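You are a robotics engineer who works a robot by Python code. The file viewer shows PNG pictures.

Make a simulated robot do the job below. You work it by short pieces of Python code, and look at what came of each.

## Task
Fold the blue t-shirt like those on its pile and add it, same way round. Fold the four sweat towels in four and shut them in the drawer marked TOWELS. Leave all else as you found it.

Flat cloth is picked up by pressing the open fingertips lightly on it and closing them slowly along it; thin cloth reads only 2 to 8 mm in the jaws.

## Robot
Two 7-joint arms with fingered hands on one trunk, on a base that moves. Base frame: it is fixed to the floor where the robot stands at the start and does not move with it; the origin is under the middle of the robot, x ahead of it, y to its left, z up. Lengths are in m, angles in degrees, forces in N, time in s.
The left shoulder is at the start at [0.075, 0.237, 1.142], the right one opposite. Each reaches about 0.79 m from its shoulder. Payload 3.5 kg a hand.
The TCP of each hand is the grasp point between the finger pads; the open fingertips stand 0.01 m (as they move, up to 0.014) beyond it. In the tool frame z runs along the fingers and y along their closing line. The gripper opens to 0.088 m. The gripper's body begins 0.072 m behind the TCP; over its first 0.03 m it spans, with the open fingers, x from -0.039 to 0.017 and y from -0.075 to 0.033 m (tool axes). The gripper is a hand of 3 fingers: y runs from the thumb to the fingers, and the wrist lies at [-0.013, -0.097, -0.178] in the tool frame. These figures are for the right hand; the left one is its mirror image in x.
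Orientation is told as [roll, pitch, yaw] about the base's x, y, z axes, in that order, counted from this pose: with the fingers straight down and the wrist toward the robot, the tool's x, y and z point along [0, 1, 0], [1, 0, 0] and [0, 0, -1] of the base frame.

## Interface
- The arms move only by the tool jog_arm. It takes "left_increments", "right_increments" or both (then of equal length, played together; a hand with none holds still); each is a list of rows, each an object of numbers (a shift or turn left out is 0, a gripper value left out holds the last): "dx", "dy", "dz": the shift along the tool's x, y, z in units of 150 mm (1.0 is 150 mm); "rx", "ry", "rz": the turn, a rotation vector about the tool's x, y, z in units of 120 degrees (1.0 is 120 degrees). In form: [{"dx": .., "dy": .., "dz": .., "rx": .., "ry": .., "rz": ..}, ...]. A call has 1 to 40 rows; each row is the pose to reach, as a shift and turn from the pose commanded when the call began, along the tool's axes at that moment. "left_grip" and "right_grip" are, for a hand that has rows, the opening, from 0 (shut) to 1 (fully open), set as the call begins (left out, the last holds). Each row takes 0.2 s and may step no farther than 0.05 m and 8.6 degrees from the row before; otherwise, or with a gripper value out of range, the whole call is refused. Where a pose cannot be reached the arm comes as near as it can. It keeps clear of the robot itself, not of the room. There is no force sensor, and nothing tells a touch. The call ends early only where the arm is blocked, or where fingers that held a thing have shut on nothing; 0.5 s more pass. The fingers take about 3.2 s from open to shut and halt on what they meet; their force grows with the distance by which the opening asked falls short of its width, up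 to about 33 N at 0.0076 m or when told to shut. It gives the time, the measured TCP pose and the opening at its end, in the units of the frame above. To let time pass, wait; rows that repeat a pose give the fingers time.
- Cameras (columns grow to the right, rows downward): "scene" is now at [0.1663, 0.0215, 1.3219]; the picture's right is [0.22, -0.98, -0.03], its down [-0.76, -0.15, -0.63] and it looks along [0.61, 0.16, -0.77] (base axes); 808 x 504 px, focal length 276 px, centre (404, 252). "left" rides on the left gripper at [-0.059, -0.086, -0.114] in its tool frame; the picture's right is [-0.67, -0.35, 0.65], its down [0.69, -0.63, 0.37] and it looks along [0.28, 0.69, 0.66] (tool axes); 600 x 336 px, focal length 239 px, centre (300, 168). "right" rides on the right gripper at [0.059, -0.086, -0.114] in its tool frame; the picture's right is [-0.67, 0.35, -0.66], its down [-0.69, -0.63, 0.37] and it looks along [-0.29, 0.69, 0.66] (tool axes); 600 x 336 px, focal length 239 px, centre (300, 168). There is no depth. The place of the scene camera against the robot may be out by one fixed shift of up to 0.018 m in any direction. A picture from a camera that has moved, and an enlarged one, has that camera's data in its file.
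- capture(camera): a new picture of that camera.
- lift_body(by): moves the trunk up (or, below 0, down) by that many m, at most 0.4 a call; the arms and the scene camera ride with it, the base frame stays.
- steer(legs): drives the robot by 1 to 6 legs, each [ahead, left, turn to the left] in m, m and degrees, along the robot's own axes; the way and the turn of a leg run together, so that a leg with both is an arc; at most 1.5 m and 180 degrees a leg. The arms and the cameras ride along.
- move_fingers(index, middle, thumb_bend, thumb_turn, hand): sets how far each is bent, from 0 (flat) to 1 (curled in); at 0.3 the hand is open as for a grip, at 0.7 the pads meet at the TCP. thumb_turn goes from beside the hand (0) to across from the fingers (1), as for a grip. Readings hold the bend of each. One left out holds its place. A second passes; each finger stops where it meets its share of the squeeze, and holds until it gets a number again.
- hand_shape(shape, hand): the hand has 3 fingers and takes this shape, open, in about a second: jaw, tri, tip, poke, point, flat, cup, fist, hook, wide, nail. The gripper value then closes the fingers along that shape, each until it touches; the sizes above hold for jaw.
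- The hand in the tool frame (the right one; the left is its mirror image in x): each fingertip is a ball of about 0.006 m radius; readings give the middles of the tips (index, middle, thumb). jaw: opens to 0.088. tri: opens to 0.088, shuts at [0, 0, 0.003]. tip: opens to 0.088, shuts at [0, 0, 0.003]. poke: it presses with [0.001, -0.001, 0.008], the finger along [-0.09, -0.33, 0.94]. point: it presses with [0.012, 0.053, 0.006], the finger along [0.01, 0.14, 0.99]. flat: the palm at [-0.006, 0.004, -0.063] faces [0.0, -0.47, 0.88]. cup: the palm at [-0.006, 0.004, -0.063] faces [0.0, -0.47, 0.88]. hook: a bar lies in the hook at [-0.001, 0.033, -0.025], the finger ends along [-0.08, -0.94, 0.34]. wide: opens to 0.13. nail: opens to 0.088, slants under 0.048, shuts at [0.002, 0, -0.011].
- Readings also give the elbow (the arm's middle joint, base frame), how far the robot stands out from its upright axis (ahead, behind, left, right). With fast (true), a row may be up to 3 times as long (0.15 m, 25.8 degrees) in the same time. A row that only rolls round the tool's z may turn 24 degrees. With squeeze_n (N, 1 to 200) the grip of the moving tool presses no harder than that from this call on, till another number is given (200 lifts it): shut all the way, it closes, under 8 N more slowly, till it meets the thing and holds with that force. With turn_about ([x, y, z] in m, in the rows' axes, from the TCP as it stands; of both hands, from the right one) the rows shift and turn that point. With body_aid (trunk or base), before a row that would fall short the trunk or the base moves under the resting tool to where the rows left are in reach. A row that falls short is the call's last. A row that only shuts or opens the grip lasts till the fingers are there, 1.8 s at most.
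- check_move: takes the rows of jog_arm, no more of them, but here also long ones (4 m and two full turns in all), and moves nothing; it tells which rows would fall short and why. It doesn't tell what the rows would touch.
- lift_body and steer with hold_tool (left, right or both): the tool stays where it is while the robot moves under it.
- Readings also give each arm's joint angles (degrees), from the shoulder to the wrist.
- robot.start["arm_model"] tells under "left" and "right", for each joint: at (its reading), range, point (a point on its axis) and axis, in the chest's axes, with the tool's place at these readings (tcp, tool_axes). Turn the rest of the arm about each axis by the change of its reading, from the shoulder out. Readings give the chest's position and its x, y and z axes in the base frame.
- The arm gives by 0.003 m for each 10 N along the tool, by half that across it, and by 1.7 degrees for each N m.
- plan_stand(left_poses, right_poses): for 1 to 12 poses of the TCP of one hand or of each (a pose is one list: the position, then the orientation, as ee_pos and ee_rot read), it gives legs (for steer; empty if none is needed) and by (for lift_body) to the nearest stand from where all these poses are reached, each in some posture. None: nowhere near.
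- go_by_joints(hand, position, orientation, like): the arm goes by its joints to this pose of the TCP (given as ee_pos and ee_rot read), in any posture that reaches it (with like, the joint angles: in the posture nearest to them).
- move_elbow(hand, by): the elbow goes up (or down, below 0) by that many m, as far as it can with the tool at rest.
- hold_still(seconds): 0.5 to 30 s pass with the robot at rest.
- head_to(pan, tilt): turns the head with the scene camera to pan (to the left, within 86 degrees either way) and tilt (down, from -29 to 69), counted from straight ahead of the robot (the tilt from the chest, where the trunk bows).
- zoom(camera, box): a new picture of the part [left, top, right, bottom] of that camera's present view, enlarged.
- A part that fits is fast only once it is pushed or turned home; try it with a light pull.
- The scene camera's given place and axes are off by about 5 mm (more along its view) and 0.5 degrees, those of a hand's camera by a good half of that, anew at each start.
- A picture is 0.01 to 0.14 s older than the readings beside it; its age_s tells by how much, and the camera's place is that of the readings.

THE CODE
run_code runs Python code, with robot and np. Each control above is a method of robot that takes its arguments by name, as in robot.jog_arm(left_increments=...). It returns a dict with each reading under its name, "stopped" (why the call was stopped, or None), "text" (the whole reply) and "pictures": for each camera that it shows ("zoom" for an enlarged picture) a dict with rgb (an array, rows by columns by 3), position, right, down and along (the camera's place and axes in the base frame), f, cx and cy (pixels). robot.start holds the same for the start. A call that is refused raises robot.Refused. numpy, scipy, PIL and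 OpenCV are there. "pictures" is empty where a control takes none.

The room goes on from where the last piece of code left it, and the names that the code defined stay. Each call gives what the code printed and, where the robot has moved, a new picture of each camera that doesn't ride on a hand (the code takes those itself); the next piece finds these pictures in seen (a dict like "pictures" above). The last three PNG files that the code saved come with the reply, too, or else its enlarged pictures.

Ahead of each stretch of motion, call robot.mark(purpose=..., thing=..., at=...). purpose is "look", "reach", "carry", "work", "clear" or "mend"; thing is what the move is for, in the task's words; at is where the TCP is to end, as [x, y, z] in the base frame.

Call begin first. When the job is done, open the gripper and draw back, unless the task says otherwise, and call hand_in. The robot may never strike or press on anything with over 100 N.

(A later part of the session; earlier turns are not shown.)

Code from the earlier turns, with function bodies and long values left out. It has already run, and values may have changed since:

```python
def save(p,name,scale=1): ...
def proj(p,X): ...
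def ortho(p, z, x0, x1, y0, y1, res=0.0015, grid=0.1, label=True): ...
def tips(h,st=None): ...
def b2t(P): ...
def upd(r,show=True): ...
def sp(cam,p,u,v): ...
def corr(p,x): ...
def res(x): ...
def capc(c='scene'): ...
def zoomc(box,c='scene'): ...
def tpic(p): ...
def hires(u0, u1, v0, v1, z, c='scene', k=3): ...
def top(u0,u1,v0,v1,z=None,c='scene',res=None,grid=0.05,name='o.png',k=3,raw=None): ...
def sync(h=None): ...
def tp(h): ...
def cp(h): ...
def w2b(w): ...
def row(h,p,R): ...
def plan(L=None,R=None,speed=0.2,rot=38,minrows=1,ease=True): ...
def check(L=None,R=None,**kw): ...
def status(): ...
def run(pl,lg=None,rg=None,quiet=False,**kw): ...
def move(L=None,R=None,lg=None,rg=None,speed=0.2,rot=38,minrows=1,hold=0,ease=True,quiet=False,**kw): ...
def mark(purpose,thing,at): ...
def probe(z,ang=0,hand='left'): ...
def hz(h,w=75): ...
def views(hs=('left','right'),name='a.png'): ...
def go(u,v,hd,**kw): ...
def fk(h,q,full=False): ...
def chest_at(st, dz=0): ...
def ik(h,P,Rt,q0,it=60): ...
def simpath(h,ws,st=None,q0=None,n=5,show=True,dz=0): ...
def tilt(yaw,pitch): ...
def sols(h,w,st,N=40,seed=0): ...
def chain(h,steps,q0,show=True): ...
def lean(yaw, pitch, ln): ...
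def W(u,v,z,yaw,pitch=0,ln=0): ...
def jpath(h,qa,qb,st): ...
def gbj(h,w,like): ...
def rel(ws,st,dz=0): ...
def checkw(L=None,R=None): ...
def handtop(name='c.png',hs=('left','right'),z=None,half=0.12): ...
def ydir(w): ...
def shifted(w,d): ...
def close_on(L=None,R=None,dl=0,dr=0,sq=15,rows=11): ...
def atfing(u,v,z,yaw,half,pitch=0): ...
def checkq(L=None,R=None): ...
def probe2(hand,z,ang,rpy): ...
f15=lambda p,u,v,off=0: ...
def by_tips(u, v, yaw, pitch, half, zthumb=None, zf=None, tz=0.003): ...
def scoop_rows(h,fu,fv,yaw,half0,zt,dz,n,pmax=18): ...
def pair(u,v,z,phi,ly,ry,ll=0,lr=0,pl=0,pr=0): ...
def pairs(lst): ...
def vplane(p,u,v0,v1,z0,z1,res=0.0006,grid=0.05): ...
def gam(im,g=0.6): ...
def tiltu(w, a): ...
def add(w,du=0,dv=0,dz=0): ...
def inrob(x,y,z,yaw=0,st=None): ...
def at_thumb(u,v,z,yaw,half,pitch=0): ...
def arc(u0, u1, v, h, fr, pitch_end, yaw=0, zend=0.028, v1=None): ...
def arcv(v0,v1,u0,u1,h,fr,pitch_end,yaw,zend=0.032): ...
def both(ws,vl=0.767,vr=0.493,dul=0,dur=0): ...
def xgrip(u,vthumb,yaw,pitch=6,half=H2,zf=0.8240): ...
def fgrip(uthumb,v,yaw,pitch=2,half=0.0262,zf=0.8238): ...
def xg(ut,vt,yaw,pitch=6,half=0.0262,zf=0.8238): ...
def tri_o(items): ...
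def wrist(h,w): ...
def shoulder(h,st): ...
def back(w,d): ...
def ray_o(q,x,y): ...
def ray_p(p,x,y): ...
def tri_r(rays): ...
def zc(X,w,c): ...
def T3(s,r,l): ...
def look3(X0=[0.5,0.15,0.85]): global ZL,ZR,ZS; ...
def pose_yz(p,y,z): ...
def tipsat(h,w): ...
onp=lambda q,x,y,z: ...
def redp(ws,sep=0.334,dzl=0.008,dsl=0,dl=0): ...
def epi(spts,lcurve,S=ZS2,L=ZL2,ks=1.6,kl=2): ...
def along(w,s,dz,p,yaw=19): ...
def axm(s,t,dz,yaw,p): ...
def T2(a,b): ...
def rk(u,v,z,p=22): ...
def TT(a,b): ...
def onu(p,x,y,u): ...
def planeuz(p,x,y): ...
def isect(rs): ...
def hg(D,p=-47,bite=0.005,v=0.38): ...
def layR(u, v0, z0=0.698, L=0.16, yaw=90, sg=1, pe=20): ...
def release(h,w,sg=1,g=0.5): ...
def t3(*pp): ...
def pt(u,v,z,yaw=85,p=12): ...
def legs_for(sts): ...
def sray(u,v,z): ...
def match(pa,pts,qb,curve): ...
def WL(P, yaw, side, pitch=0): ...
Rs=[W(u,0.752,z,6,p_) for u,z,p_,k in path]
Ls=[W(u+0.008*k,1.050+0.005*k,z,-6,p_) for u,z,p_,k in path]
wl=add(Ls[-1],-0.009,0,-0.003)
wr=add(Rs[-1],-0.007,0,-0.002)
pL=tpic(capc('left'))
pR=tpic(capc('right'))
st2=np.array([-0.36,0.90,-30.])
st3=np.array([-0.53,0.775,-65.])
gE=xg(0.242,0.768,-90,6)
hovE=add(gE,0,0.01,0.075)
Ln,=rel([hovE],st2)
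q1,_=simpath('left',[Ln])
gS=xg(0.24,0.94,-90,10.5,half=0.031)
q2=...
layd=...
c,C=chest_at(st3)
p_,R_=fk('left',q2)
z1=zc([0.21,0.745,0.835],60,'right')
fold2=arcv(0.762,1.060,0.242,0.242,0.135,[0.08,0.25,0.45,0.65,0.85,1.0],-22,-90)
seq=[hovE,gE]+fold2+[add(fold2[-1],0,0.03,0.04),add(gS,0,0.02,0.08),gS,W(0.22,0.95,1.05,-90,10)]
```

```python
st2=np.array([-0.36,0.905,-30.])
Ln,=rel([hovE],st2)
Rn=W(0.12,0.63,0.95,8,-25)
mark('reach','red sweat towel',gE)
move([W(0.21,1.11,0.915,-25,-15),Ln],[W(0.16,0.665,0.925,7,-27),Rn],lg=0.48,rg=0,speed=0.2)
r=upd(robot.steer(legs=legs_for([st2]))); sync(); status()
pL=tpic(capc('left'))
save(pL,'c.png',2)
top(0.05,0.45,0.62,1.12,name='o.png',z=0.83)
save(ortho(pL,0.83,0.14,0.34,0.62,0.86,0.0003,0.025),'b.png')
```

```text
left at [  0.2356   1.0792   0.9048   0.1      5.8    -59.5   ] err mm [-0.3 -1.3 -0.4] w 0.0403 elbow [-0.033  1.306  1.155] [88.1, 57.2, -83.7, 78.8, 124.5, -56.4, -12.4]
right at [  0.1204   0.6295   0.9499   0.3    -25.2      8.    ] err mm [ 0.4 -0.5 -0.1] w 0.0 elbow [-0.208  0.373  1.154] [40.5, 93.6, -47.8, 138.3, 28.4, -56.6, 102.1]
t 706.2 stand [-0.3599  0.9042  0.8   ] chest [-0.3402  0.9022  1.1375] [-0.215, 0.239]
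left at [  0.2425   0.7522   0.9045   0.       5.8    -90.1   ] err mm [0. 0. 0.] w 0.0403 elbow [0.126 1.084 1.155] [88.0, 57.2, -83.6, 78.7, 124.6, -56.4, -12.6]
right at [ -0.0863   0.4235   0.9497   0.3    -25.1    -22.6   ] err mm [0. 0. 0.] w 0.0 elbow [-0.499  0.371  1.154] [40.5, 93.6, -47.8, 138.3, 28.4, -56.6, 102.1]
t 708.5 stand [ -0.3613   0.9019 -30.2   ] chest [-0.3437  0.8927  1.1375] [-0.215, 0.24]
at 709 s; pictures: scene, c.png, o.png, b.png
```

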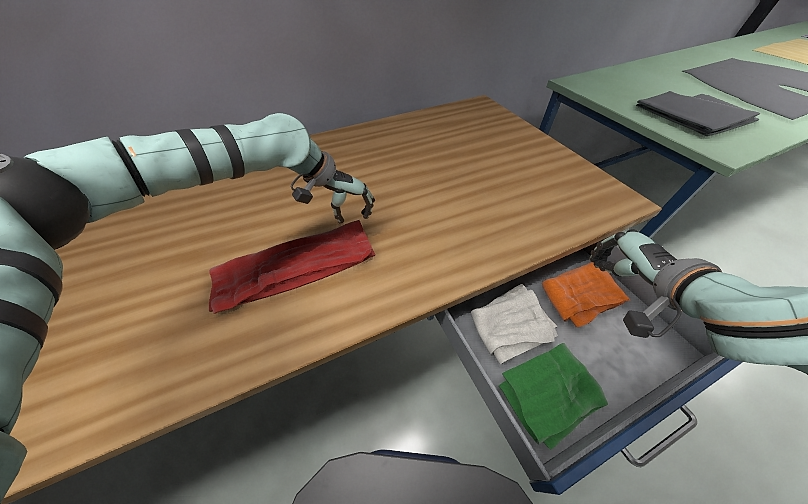

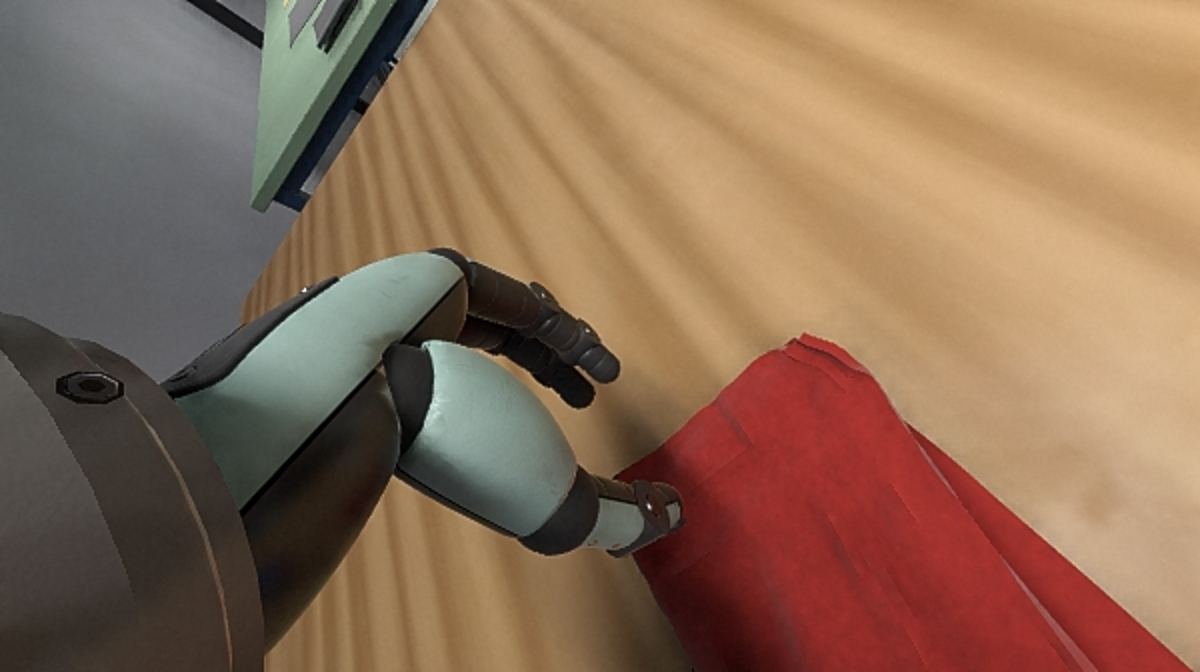

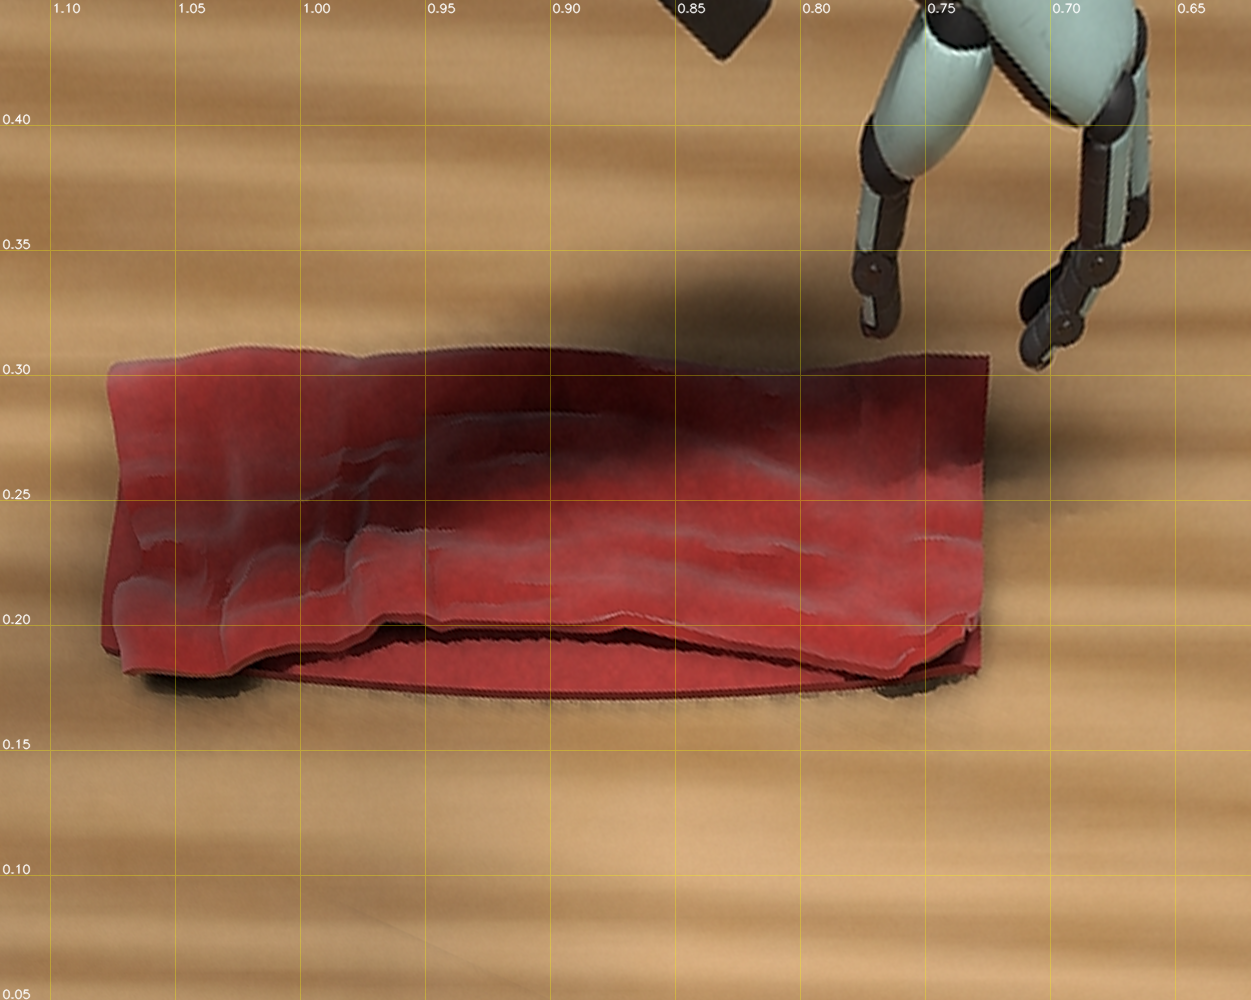

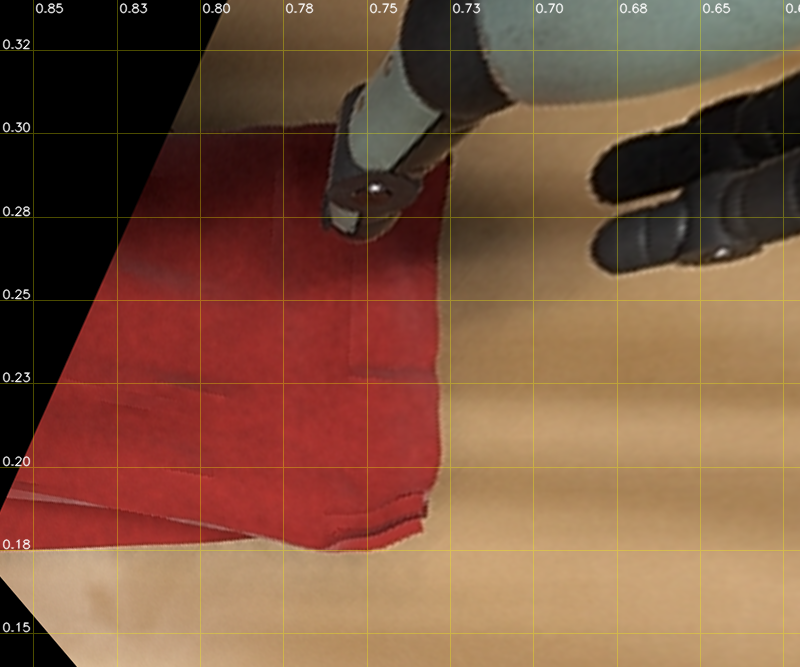

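```python
gE=xg(0.236,0.768,-90,6)
move(L=[add(gE,0,0,0.025),gE],speed=0.1,quiet=True)
print(b2t(tips('left')).round(4))
close_on(L=gE,dl=-0.018)
T_=b2t(tips('left')); print(T_.round(4),np.linalg.norm(T_[0]-T_[2]),np.linalg.norm(T_[1]-T_[2]))
fold2=arcv(0.760,1.060,0.236,0.239,0.135,[0.08,0.25,0.45,0.65,0.85,1.0],-22,-90)
mark('work','red sweat towel',fold2[-1])
move(L=[add(fold2[0],0,0,0.008)],speed=0.08)
T_=b2t(tips('left')); print(T_.round(4),np.linalg.norm(T_[0]-T_[2]),np.linalg.norm(T_[1]-T_[2]))
pL=tpic(capc('left')); save(pL,'c.png',2)
save(gam(zc([0.236,0.78,0.86],45,'scene')['rgb']),'a.png')
```

```text
[[0.2309 0.7138 0.8261]
 [0.2443 0.7136 0.8264]
 [0.2363 0.7686 0.8324]]
left at [  0.2355   0.7575   0.8328   0.1      5.8    -90.    ] err mm [-0.5 -1.8  2.6] w 0.0 elbow [0.125 1.081 1.114] [80.1, 53.9, -83.3, 76.7, 118.2, -49.6, -16.1]
right at [ -0.0869   0.4234   0.9498   0.3    -25.2    -22.6   ] err mm [-0.6 -0.   0.1] w 0.0 elbow [-0.499  0.371  1.154] [40.5, 93.5, -47.8, 138.2, 28.5, -56.6, 102.0]
t 712.9 stand [ -0.3613   0.9019 -30.1   ] chest [-0.3448  0.8928  1.1376] [-0.215, 0.24]
[[0.2307 0.7579 0.8303]
 [0.2456 0.755  0.8279]
 [0.2364 0.7715 0.8309]] 0.014767870530309932 0.019198176996787924
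left at [  0.2359   0.7651   0.8732  -0.1     -0.8    -89.9   ] err mm [-0.2  0.4 -0.3] w 0.0 elbow [0.123 1.114 1.13 ] [79.9, 60.6, -80.3, 83.3, 121.7, -46.3, -19.5]
right at [ -0.0863   0.4238   0.9498   0.3    -25.1    -22.6   ] err mm [0.  0.3 0.1] w 0.0 elbow [-0.499  0.371  1.154] [40.4, 93.5, -47.9, 138.2, 28.3, -56.6, 102.1]
t 714.3 stand [ -0.3613   0.902  -30.2   ] chest [-0.344   0.8933  1.1382] [-0.215, 0.24]
[[0.2323 0.7641 0.8712]
 [0.246  0.762  0.8686]
 [0.2368 0.7788 0.8697]] 0.01552353052626897 0.019198176996787965
at 714 s; pictures: scene, c.png, a.png
```

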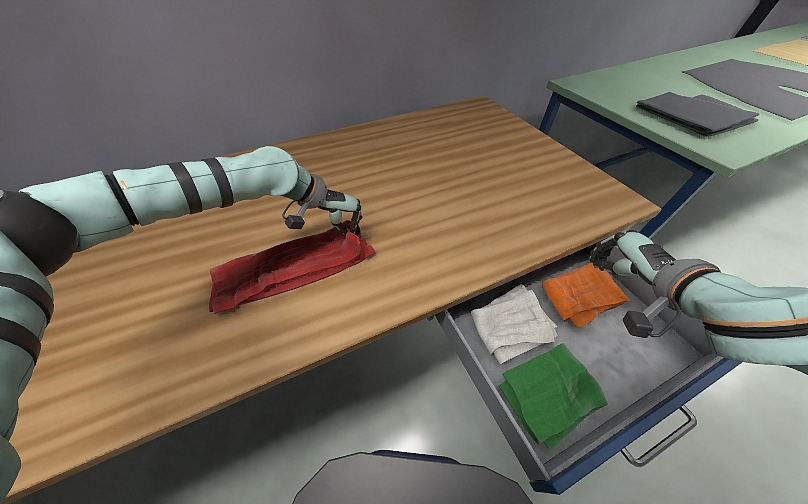

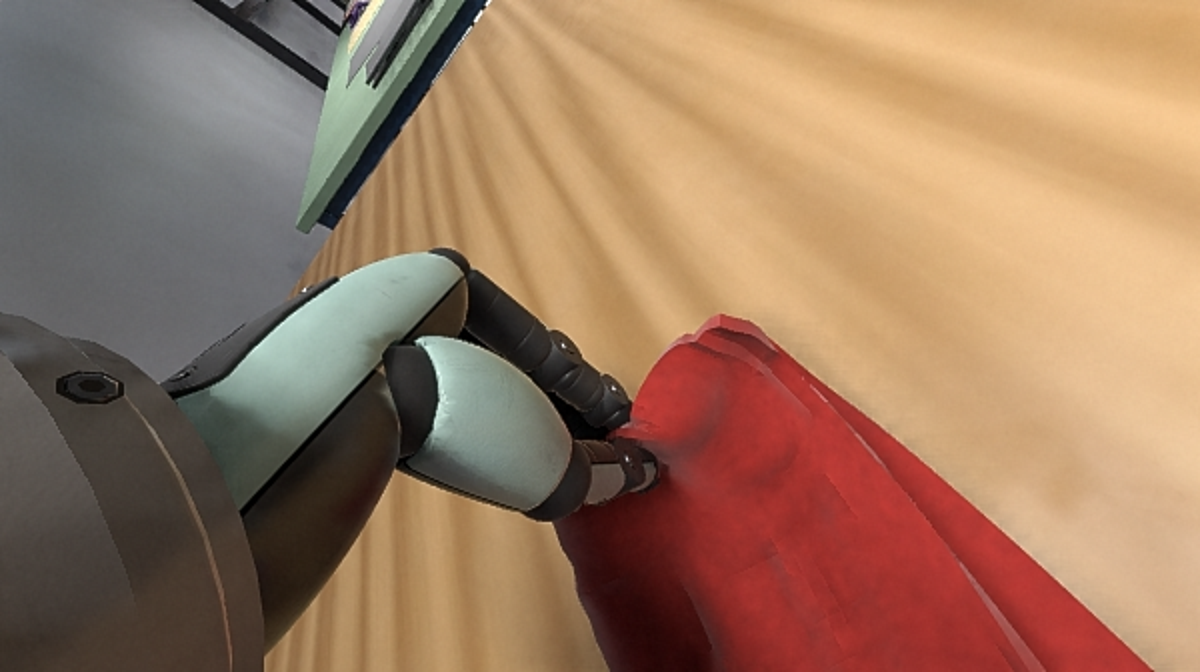

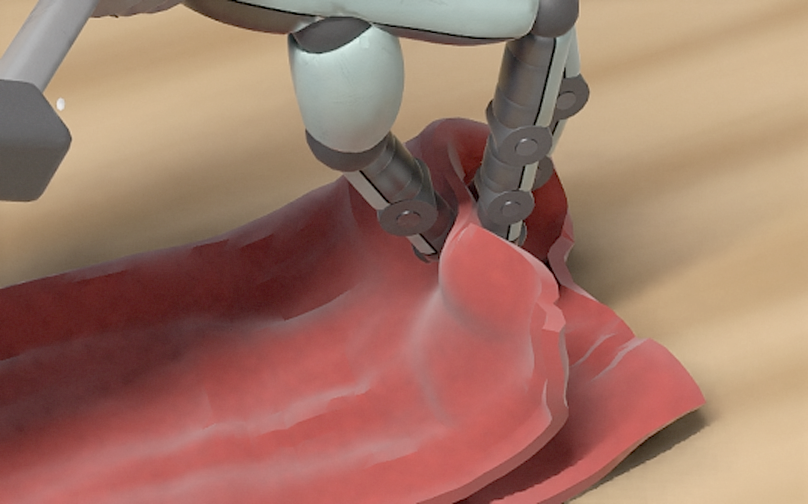

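```python
top(0.14,0.34,0.66,0.90,name='o.png',z=0.825,grid=0.025)
save(gam(zc([0.236,0.75,0.84],28,'scene')['rgb']),'a.png',1.4)
pR=tpic(capc('right')); print(proj(pR,np.array([0.236,0.75,0.84]))); save(pR,'b.png',2)
```

```text
[ -97.2824 -122.2997]
at 714 s; pictures: o.png, a.png, b.png
```

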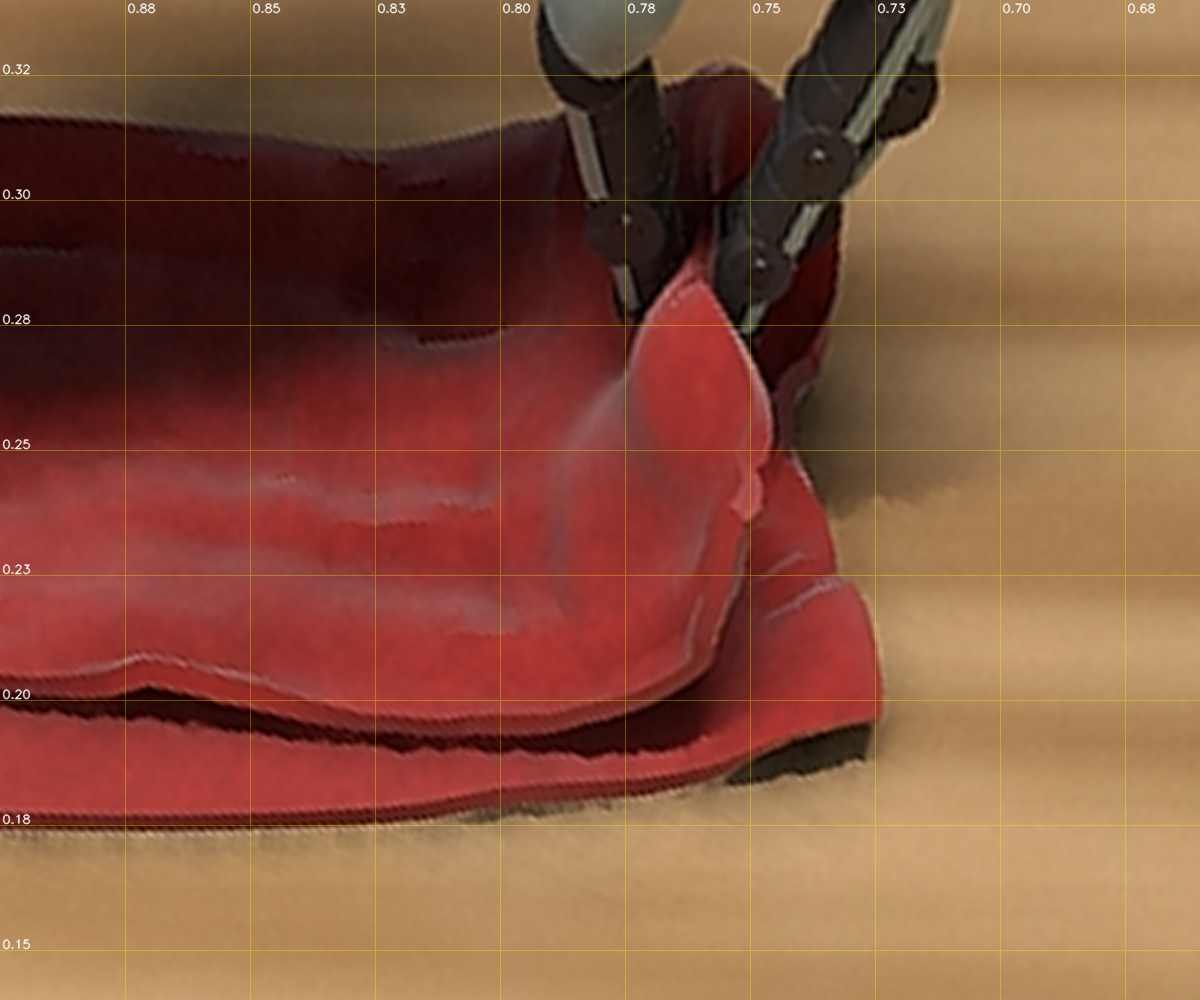

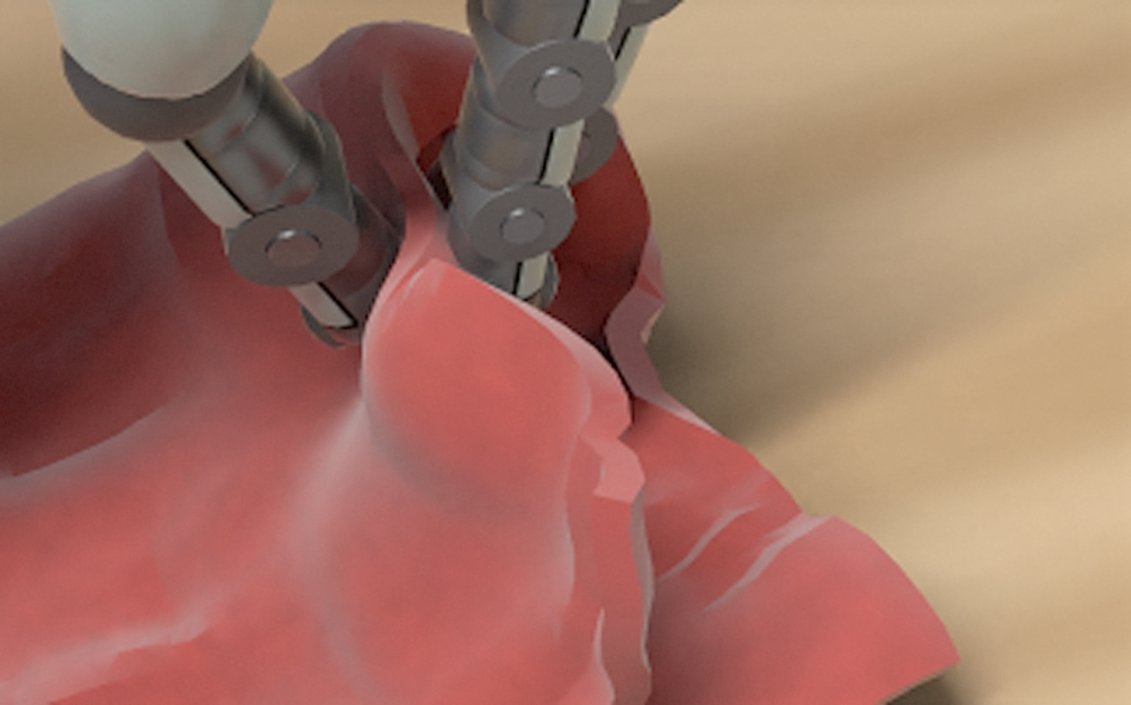

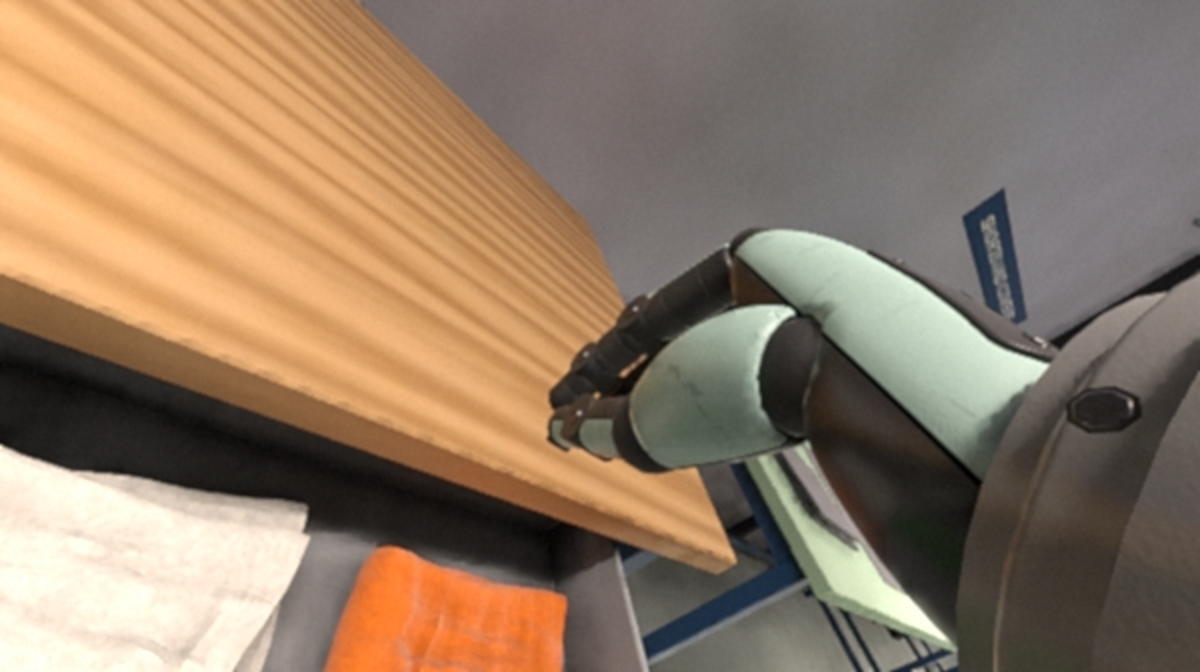

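```python
mark('mend','red sweat towel',gE)
move(L=[W(0.236,0.760,0.845,-90,5)],speed=0.07,quiet=True)
g2=xg(0.236,0.773,-90,7.5,half=0.031)
move(L=[add(g2,0,0,0.012)],lg=0.58,minrows=9,ease=False)
print(b2t(tips('left')).round(4))
top(0.14,0.34,0.66,0.90,name='o.png',z=0.825,grid=0.025)
save(gam(zc([0.236,0.75,0.84],28,'scene')['rgb']),'a.png',1.4)
pL=tpic(capc('left')); save(pL,'c.png',2)
```

```text
left at [  0.236    0.7412   0.8439  -0.1      7.2    -90.1   ] err mm [ 0.  -0.   0.4] w 0.0499 elbow [0.126 1.063 1.121] [83.0, 51.2, -84.4, 74.0, 119.4, -52.2, -13.9]
right at [ -0.0865   0.4237   0.9498   0.3    -25.1    -22.6   ] err mm [-0.2  0.2  0.1] w 0.0 elbow [-0.499  0.371  1.154] [40.4, 93.5, -47.9, 138.2, 28.3, -56.6, 102.1]
t 717.7 stand [ -0.3613   0.902  -30.1   ] chest [-0.344   0.893   1.1382] [-0.215, 0.24]
[[0.2314 0.7095 0.8359]
 [0.2453 0.7095 0.8367]
 [0.2365 0.7734 0.8461]]
at 718 s; pictures: scene, o.png, a.png, c.png
```

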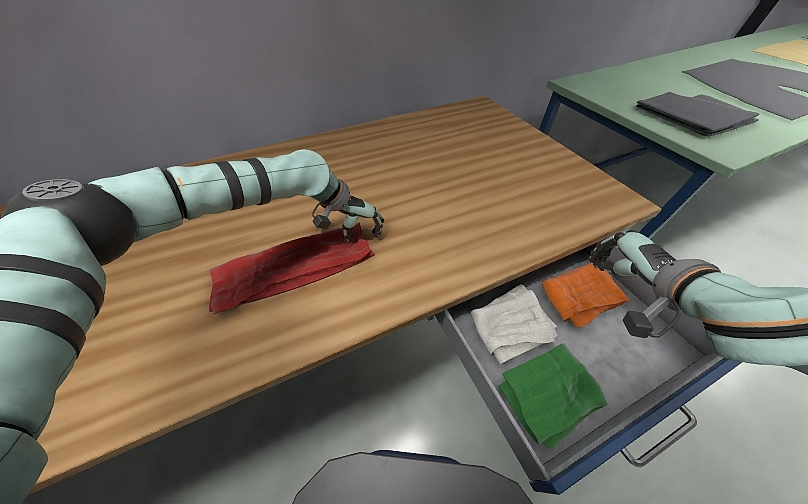

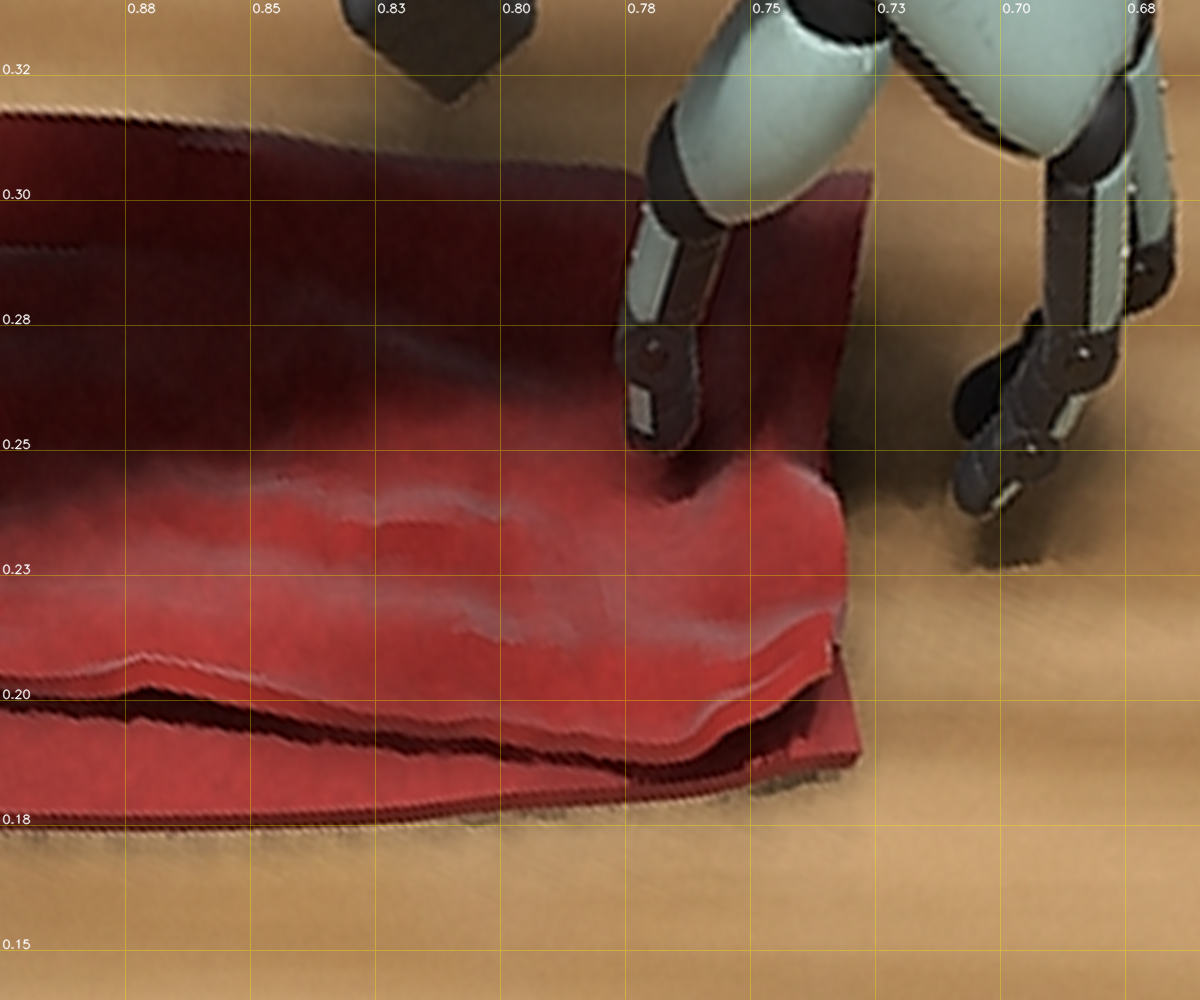

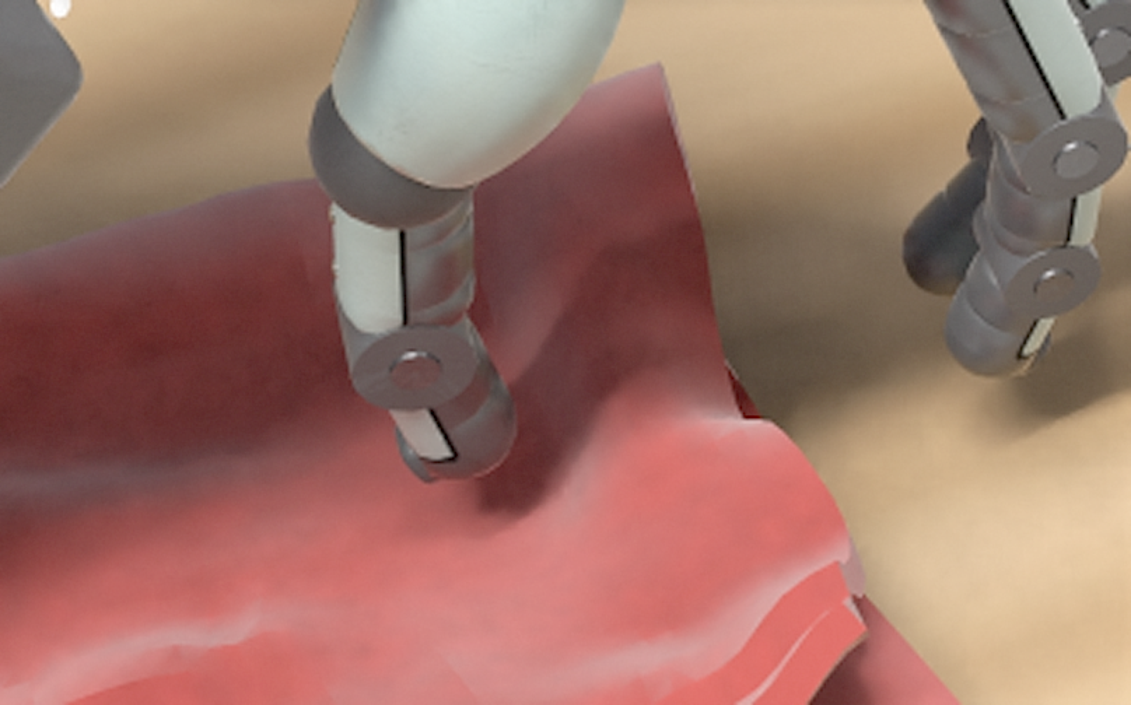

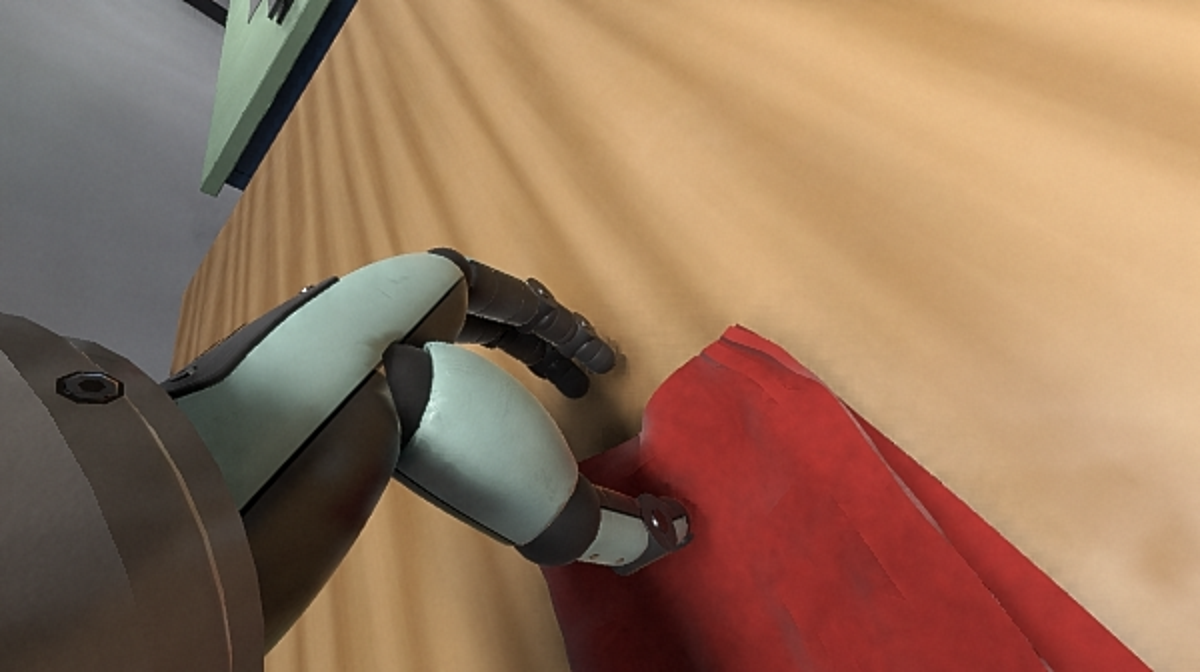

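```python
def scoop(ut,vt,yaw,h0,dz,hend=0.010,zf=0.8228,pmax=19,extra=1.5):
    out=[]; y=np.radians(yaw); h=h0; hs=[h0]
    while h>hend+1e-6: h=max(hend,h-0.00275); hs.append(h)
    hs+=[hend]*2
    for h in hs:
        p=min(pmax,np.degrees(np.arcsin(min(0.9,dz/(2*h))))+extra*(h-hend)/(h0-hend)*0+0.0)
        g=2*h*np.cos(np.radians(p))
        out.append(by_tips(ut+g*np.cos(y),vt+g*np.sin(y),yaw,p,h,zf=zf))
    return out
sc=scoop(0.238,0.777,-90,0.032,0.0068)
print(np.round(sc,4)[:,[0,1,2,4]])
mark('reach','red sweat towel',sc[0])
move(L=[sc[0]],speed=0.06,quiet=True); print(b2t(tips('left')).round(4))
run({'left':[w2b(w) for w in sc[1:]]},lg=0,squeeze_n=15)
T_=b2t(tips('left')); print(T_.round(4),np.linalg.norm(T_[0]-T_[2]),np.linalg.norm(T_[1]-T_[2]))
save(gam(zc([0.236,0.76,0.84],28,'scene')['rgb']),'a.png',1.4)
pL=tpic(capc('left')); save(pL,'c.png',2)
```

```text
[[ 0.238   0.7448  0.8299  6.0992]
 [ 0.238   0.7475  0.8299  6.6751]
 [ 0.238   0.7502  0.8299  7.3715]
 [ 0.238   0.753   0.8299  8.2306]
 [ 0.238   0.7557  0.8299  9.3175]
 [ 0.238   0.7584  0.8298 10.737 ]
 [ 0.238   0.7611  0.8298 12.6711]
 [ 0.238   0.7637  0.8298 15.466 ]
 [ 0.238   0.7663  0.8296 19.    ]
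 [ 0.238   0.7663  0.8296 19.    ]
 [ 0.238   0.7663  0.8296 19.    ]]
[[0.233  0.7138 0.8263]
 [0.2469 0.7137 0.8255]
 [0.2382 0.7764 0.8338]]
left at [  0.2378   0.7651   0.8317   0.3     18.5    -89.7   ] err mm [-0.2 -1.3  2.1] w 0.0 elbow [0.126 1.044 1.132] [87.3, 48.6, -91.1, 70.9, 120.6, -60.7, -8.1]
right at [ -0.0868   0.4234   0.9499   0.3    -25.2    -22.6   ] err mm [-0.5 -0.   0.2] w 0.0 elbow [-0.499  0.371  1.154] [40.5, 93.6, -47.8, 138.3, 28.5, -56.6, 102.1]
t 721.2 stand [ -0.3613   0.902  -30.1   ] chest [-0.3445  0.8927  1.1375] [-0.215, 0.24]
[[0.2333 0.7608 0.8264]
 [0.2477 0.7641 0.8259]
 [0.2372 0.7784 0.832 ]] 0.018830825791770194 0.018710959355415273
at 722 s; pictures: scene, a.png, c.png
```

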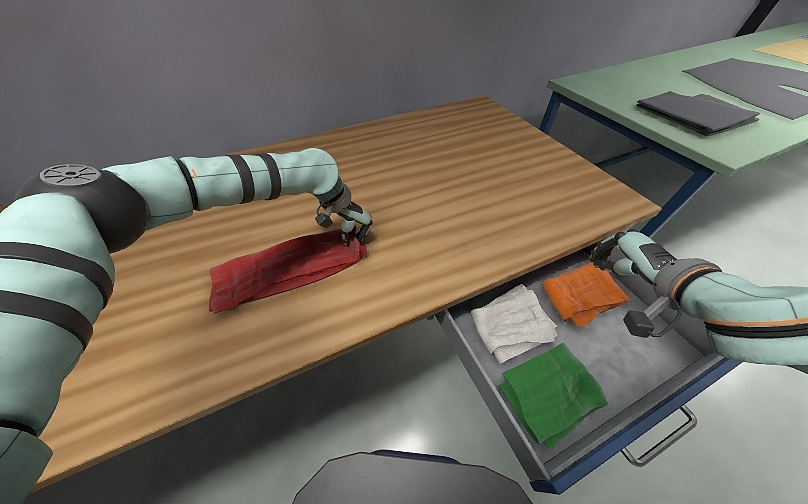

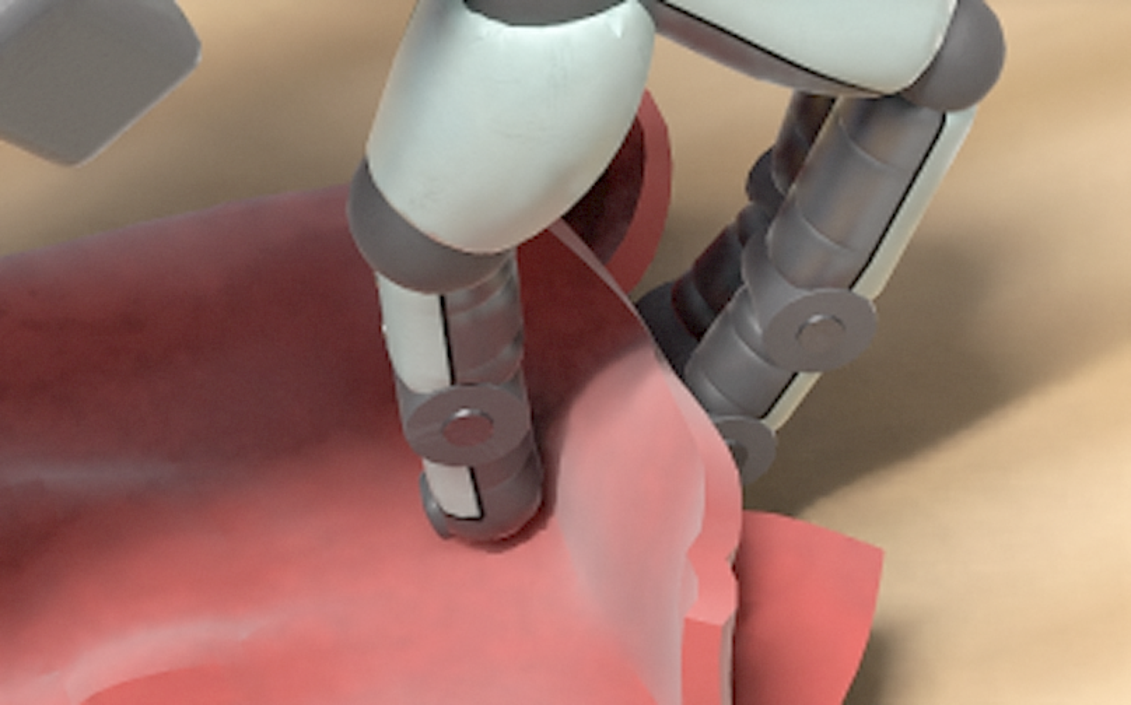

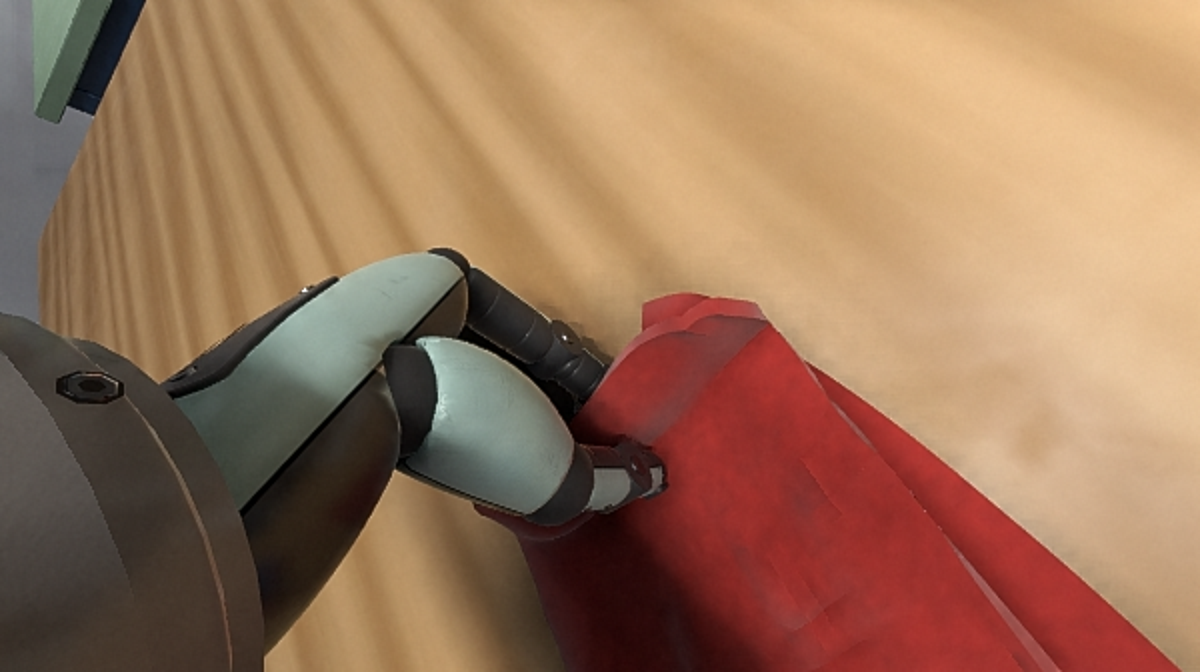

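```python
mark('work','red sweat towel',fold2[-1])
move(L=[W(0.238,0.770,0.86,-90,15),W(0.238,0.790,0.905,-90,8)],speed=0.09)
T_=b2t(tips('left')); print(T_.round(4),np.linalg.norm(T_[0]-T_[2]),np.linalg.norm(T_[1]-T_[2]))
save(gam(zc([0.236,0.79,0.87],42,'scene')['rgb']),'a.png',1.4)
pL=tpic(capc('left')); save(pL,'c.png',2)
```

```text
left at [  0.2382   0.7899   0.905    0.2      7.9    -89.7   ] err mm [ 0.2 -0.1  0. ] w 0.0 elbow [0.123 1.115 1.162] [87.2, 63.1, -83.9, 85.0, 123.4, -57.5, -10.8]
right at [ -0.0863   0.4238   0.9499   0.3    -25.1    -22.6   ] err mm [0.  0.3 0.2] w 0.0 elbow [-0.499  0.371  1.154] [40.5, 93.6, -47.8, 138.3, 28.5, -56.6, 102.1]
t 723.3 stand [ -0.3613   0.9019 -30.1   ] chest [-0.3437  0.8929  1.1374] [-0.215, 0.24]
[[0.2333 0.791  0.9027]
 [0.2477 0.7901 0.9005]
 [0.239  0.8014 0.9039]] 0.011911758896149696 0.014631814651641805
at 723 s; pictures: scene, a.png, c.png
```

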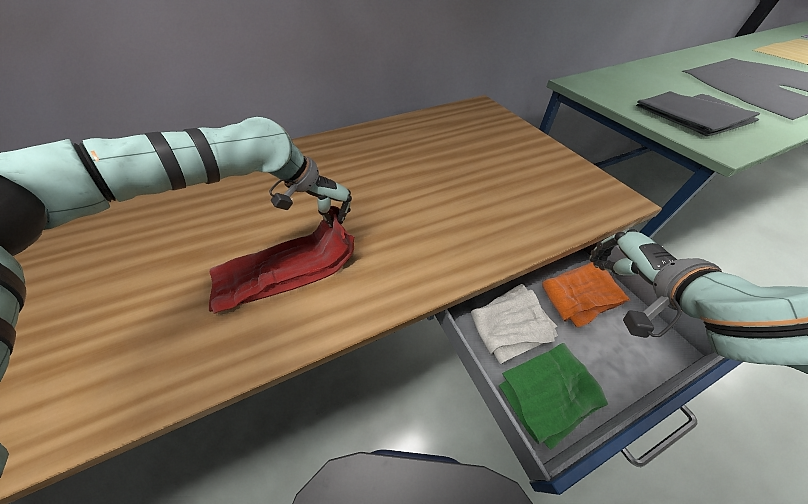

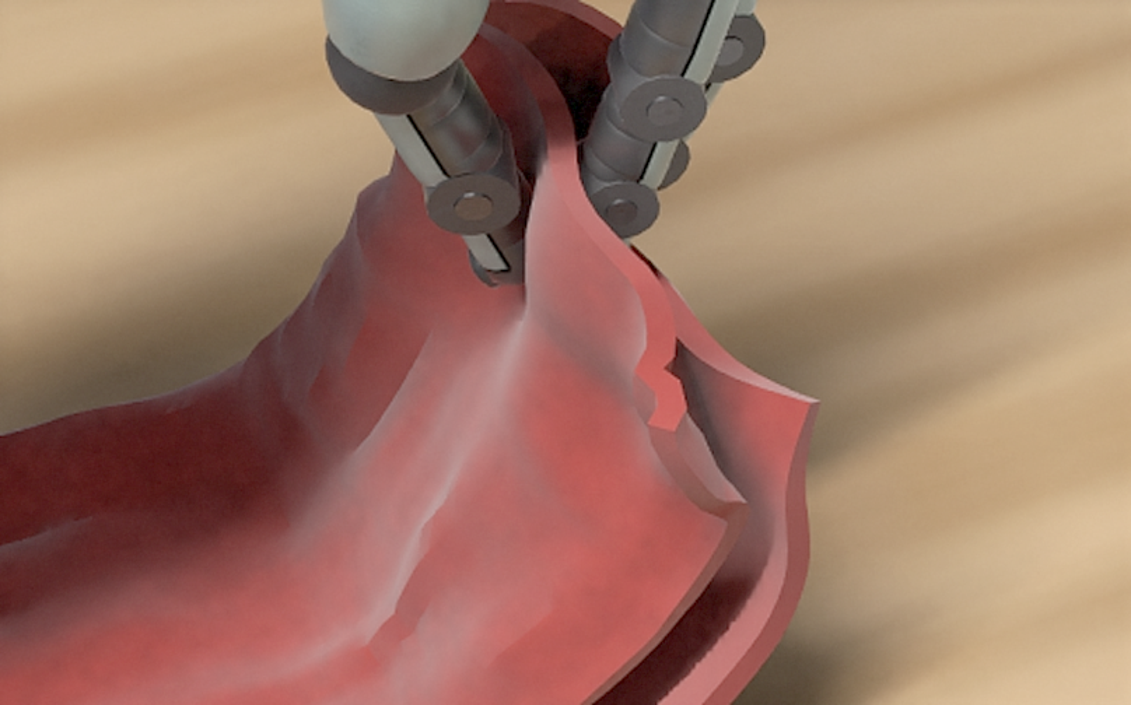

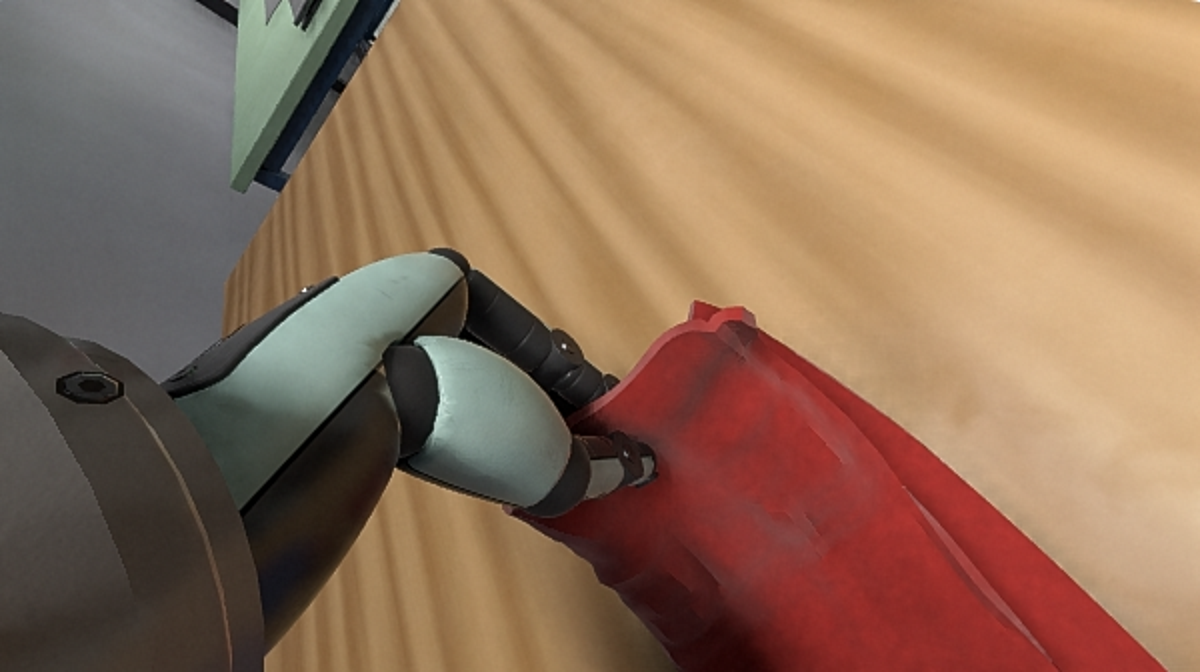

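```python
move(L=[W(0.238,0.825,0.945,-90,0),W(0.238,0.885,0.966,-90,-8)],speed=0.11)
T_=b2t(tips('left')); print(T_.round(4),np.linalg.norm(T_[0]-T_[2]),np.linalg.norm(T_[1]-T_[2]))
save(gam(zc([0.236,0.88,0.90],55,'scene')['rgb']),'a.png',1.4)
pL=tpic(capc('left')); save(pL,'c.png',2)
```

```text
left at [  0.2375   0.8853   0.9662   0.1     -8.2    -90.    ] err mm [-0.5  0.3  0.2] w 0.0 elbow [0.076 1.233 1.18 ] [74.9, 86.7, -71.4, 98.3, 142.2, -50.6, -34.9]
right at [ -0.0862   0.4242   0.95     0.2    -25.1    -22.6   ] err mm [0.1 0.7 0.3] w 0.0 elbow [-0.499  0.371  1.154] [40.5, 93.5, -47.8, 138.2, 28.4, -56.6, 102.0]
t 725.8 stand [ -0.3613   0.902  -30.1   ] chest [-0.3441  0.8938  1.1378] [-0.215, 0.24]
[[0.2327 0.8868 0.963 ]
 [0.2478 0.8832 0.9618]
 [0.2384 0.896  0.9619]] 0.010911920087683933 0.015926393188666493
at 727 s; pictures: scene, a.png, c.png
```

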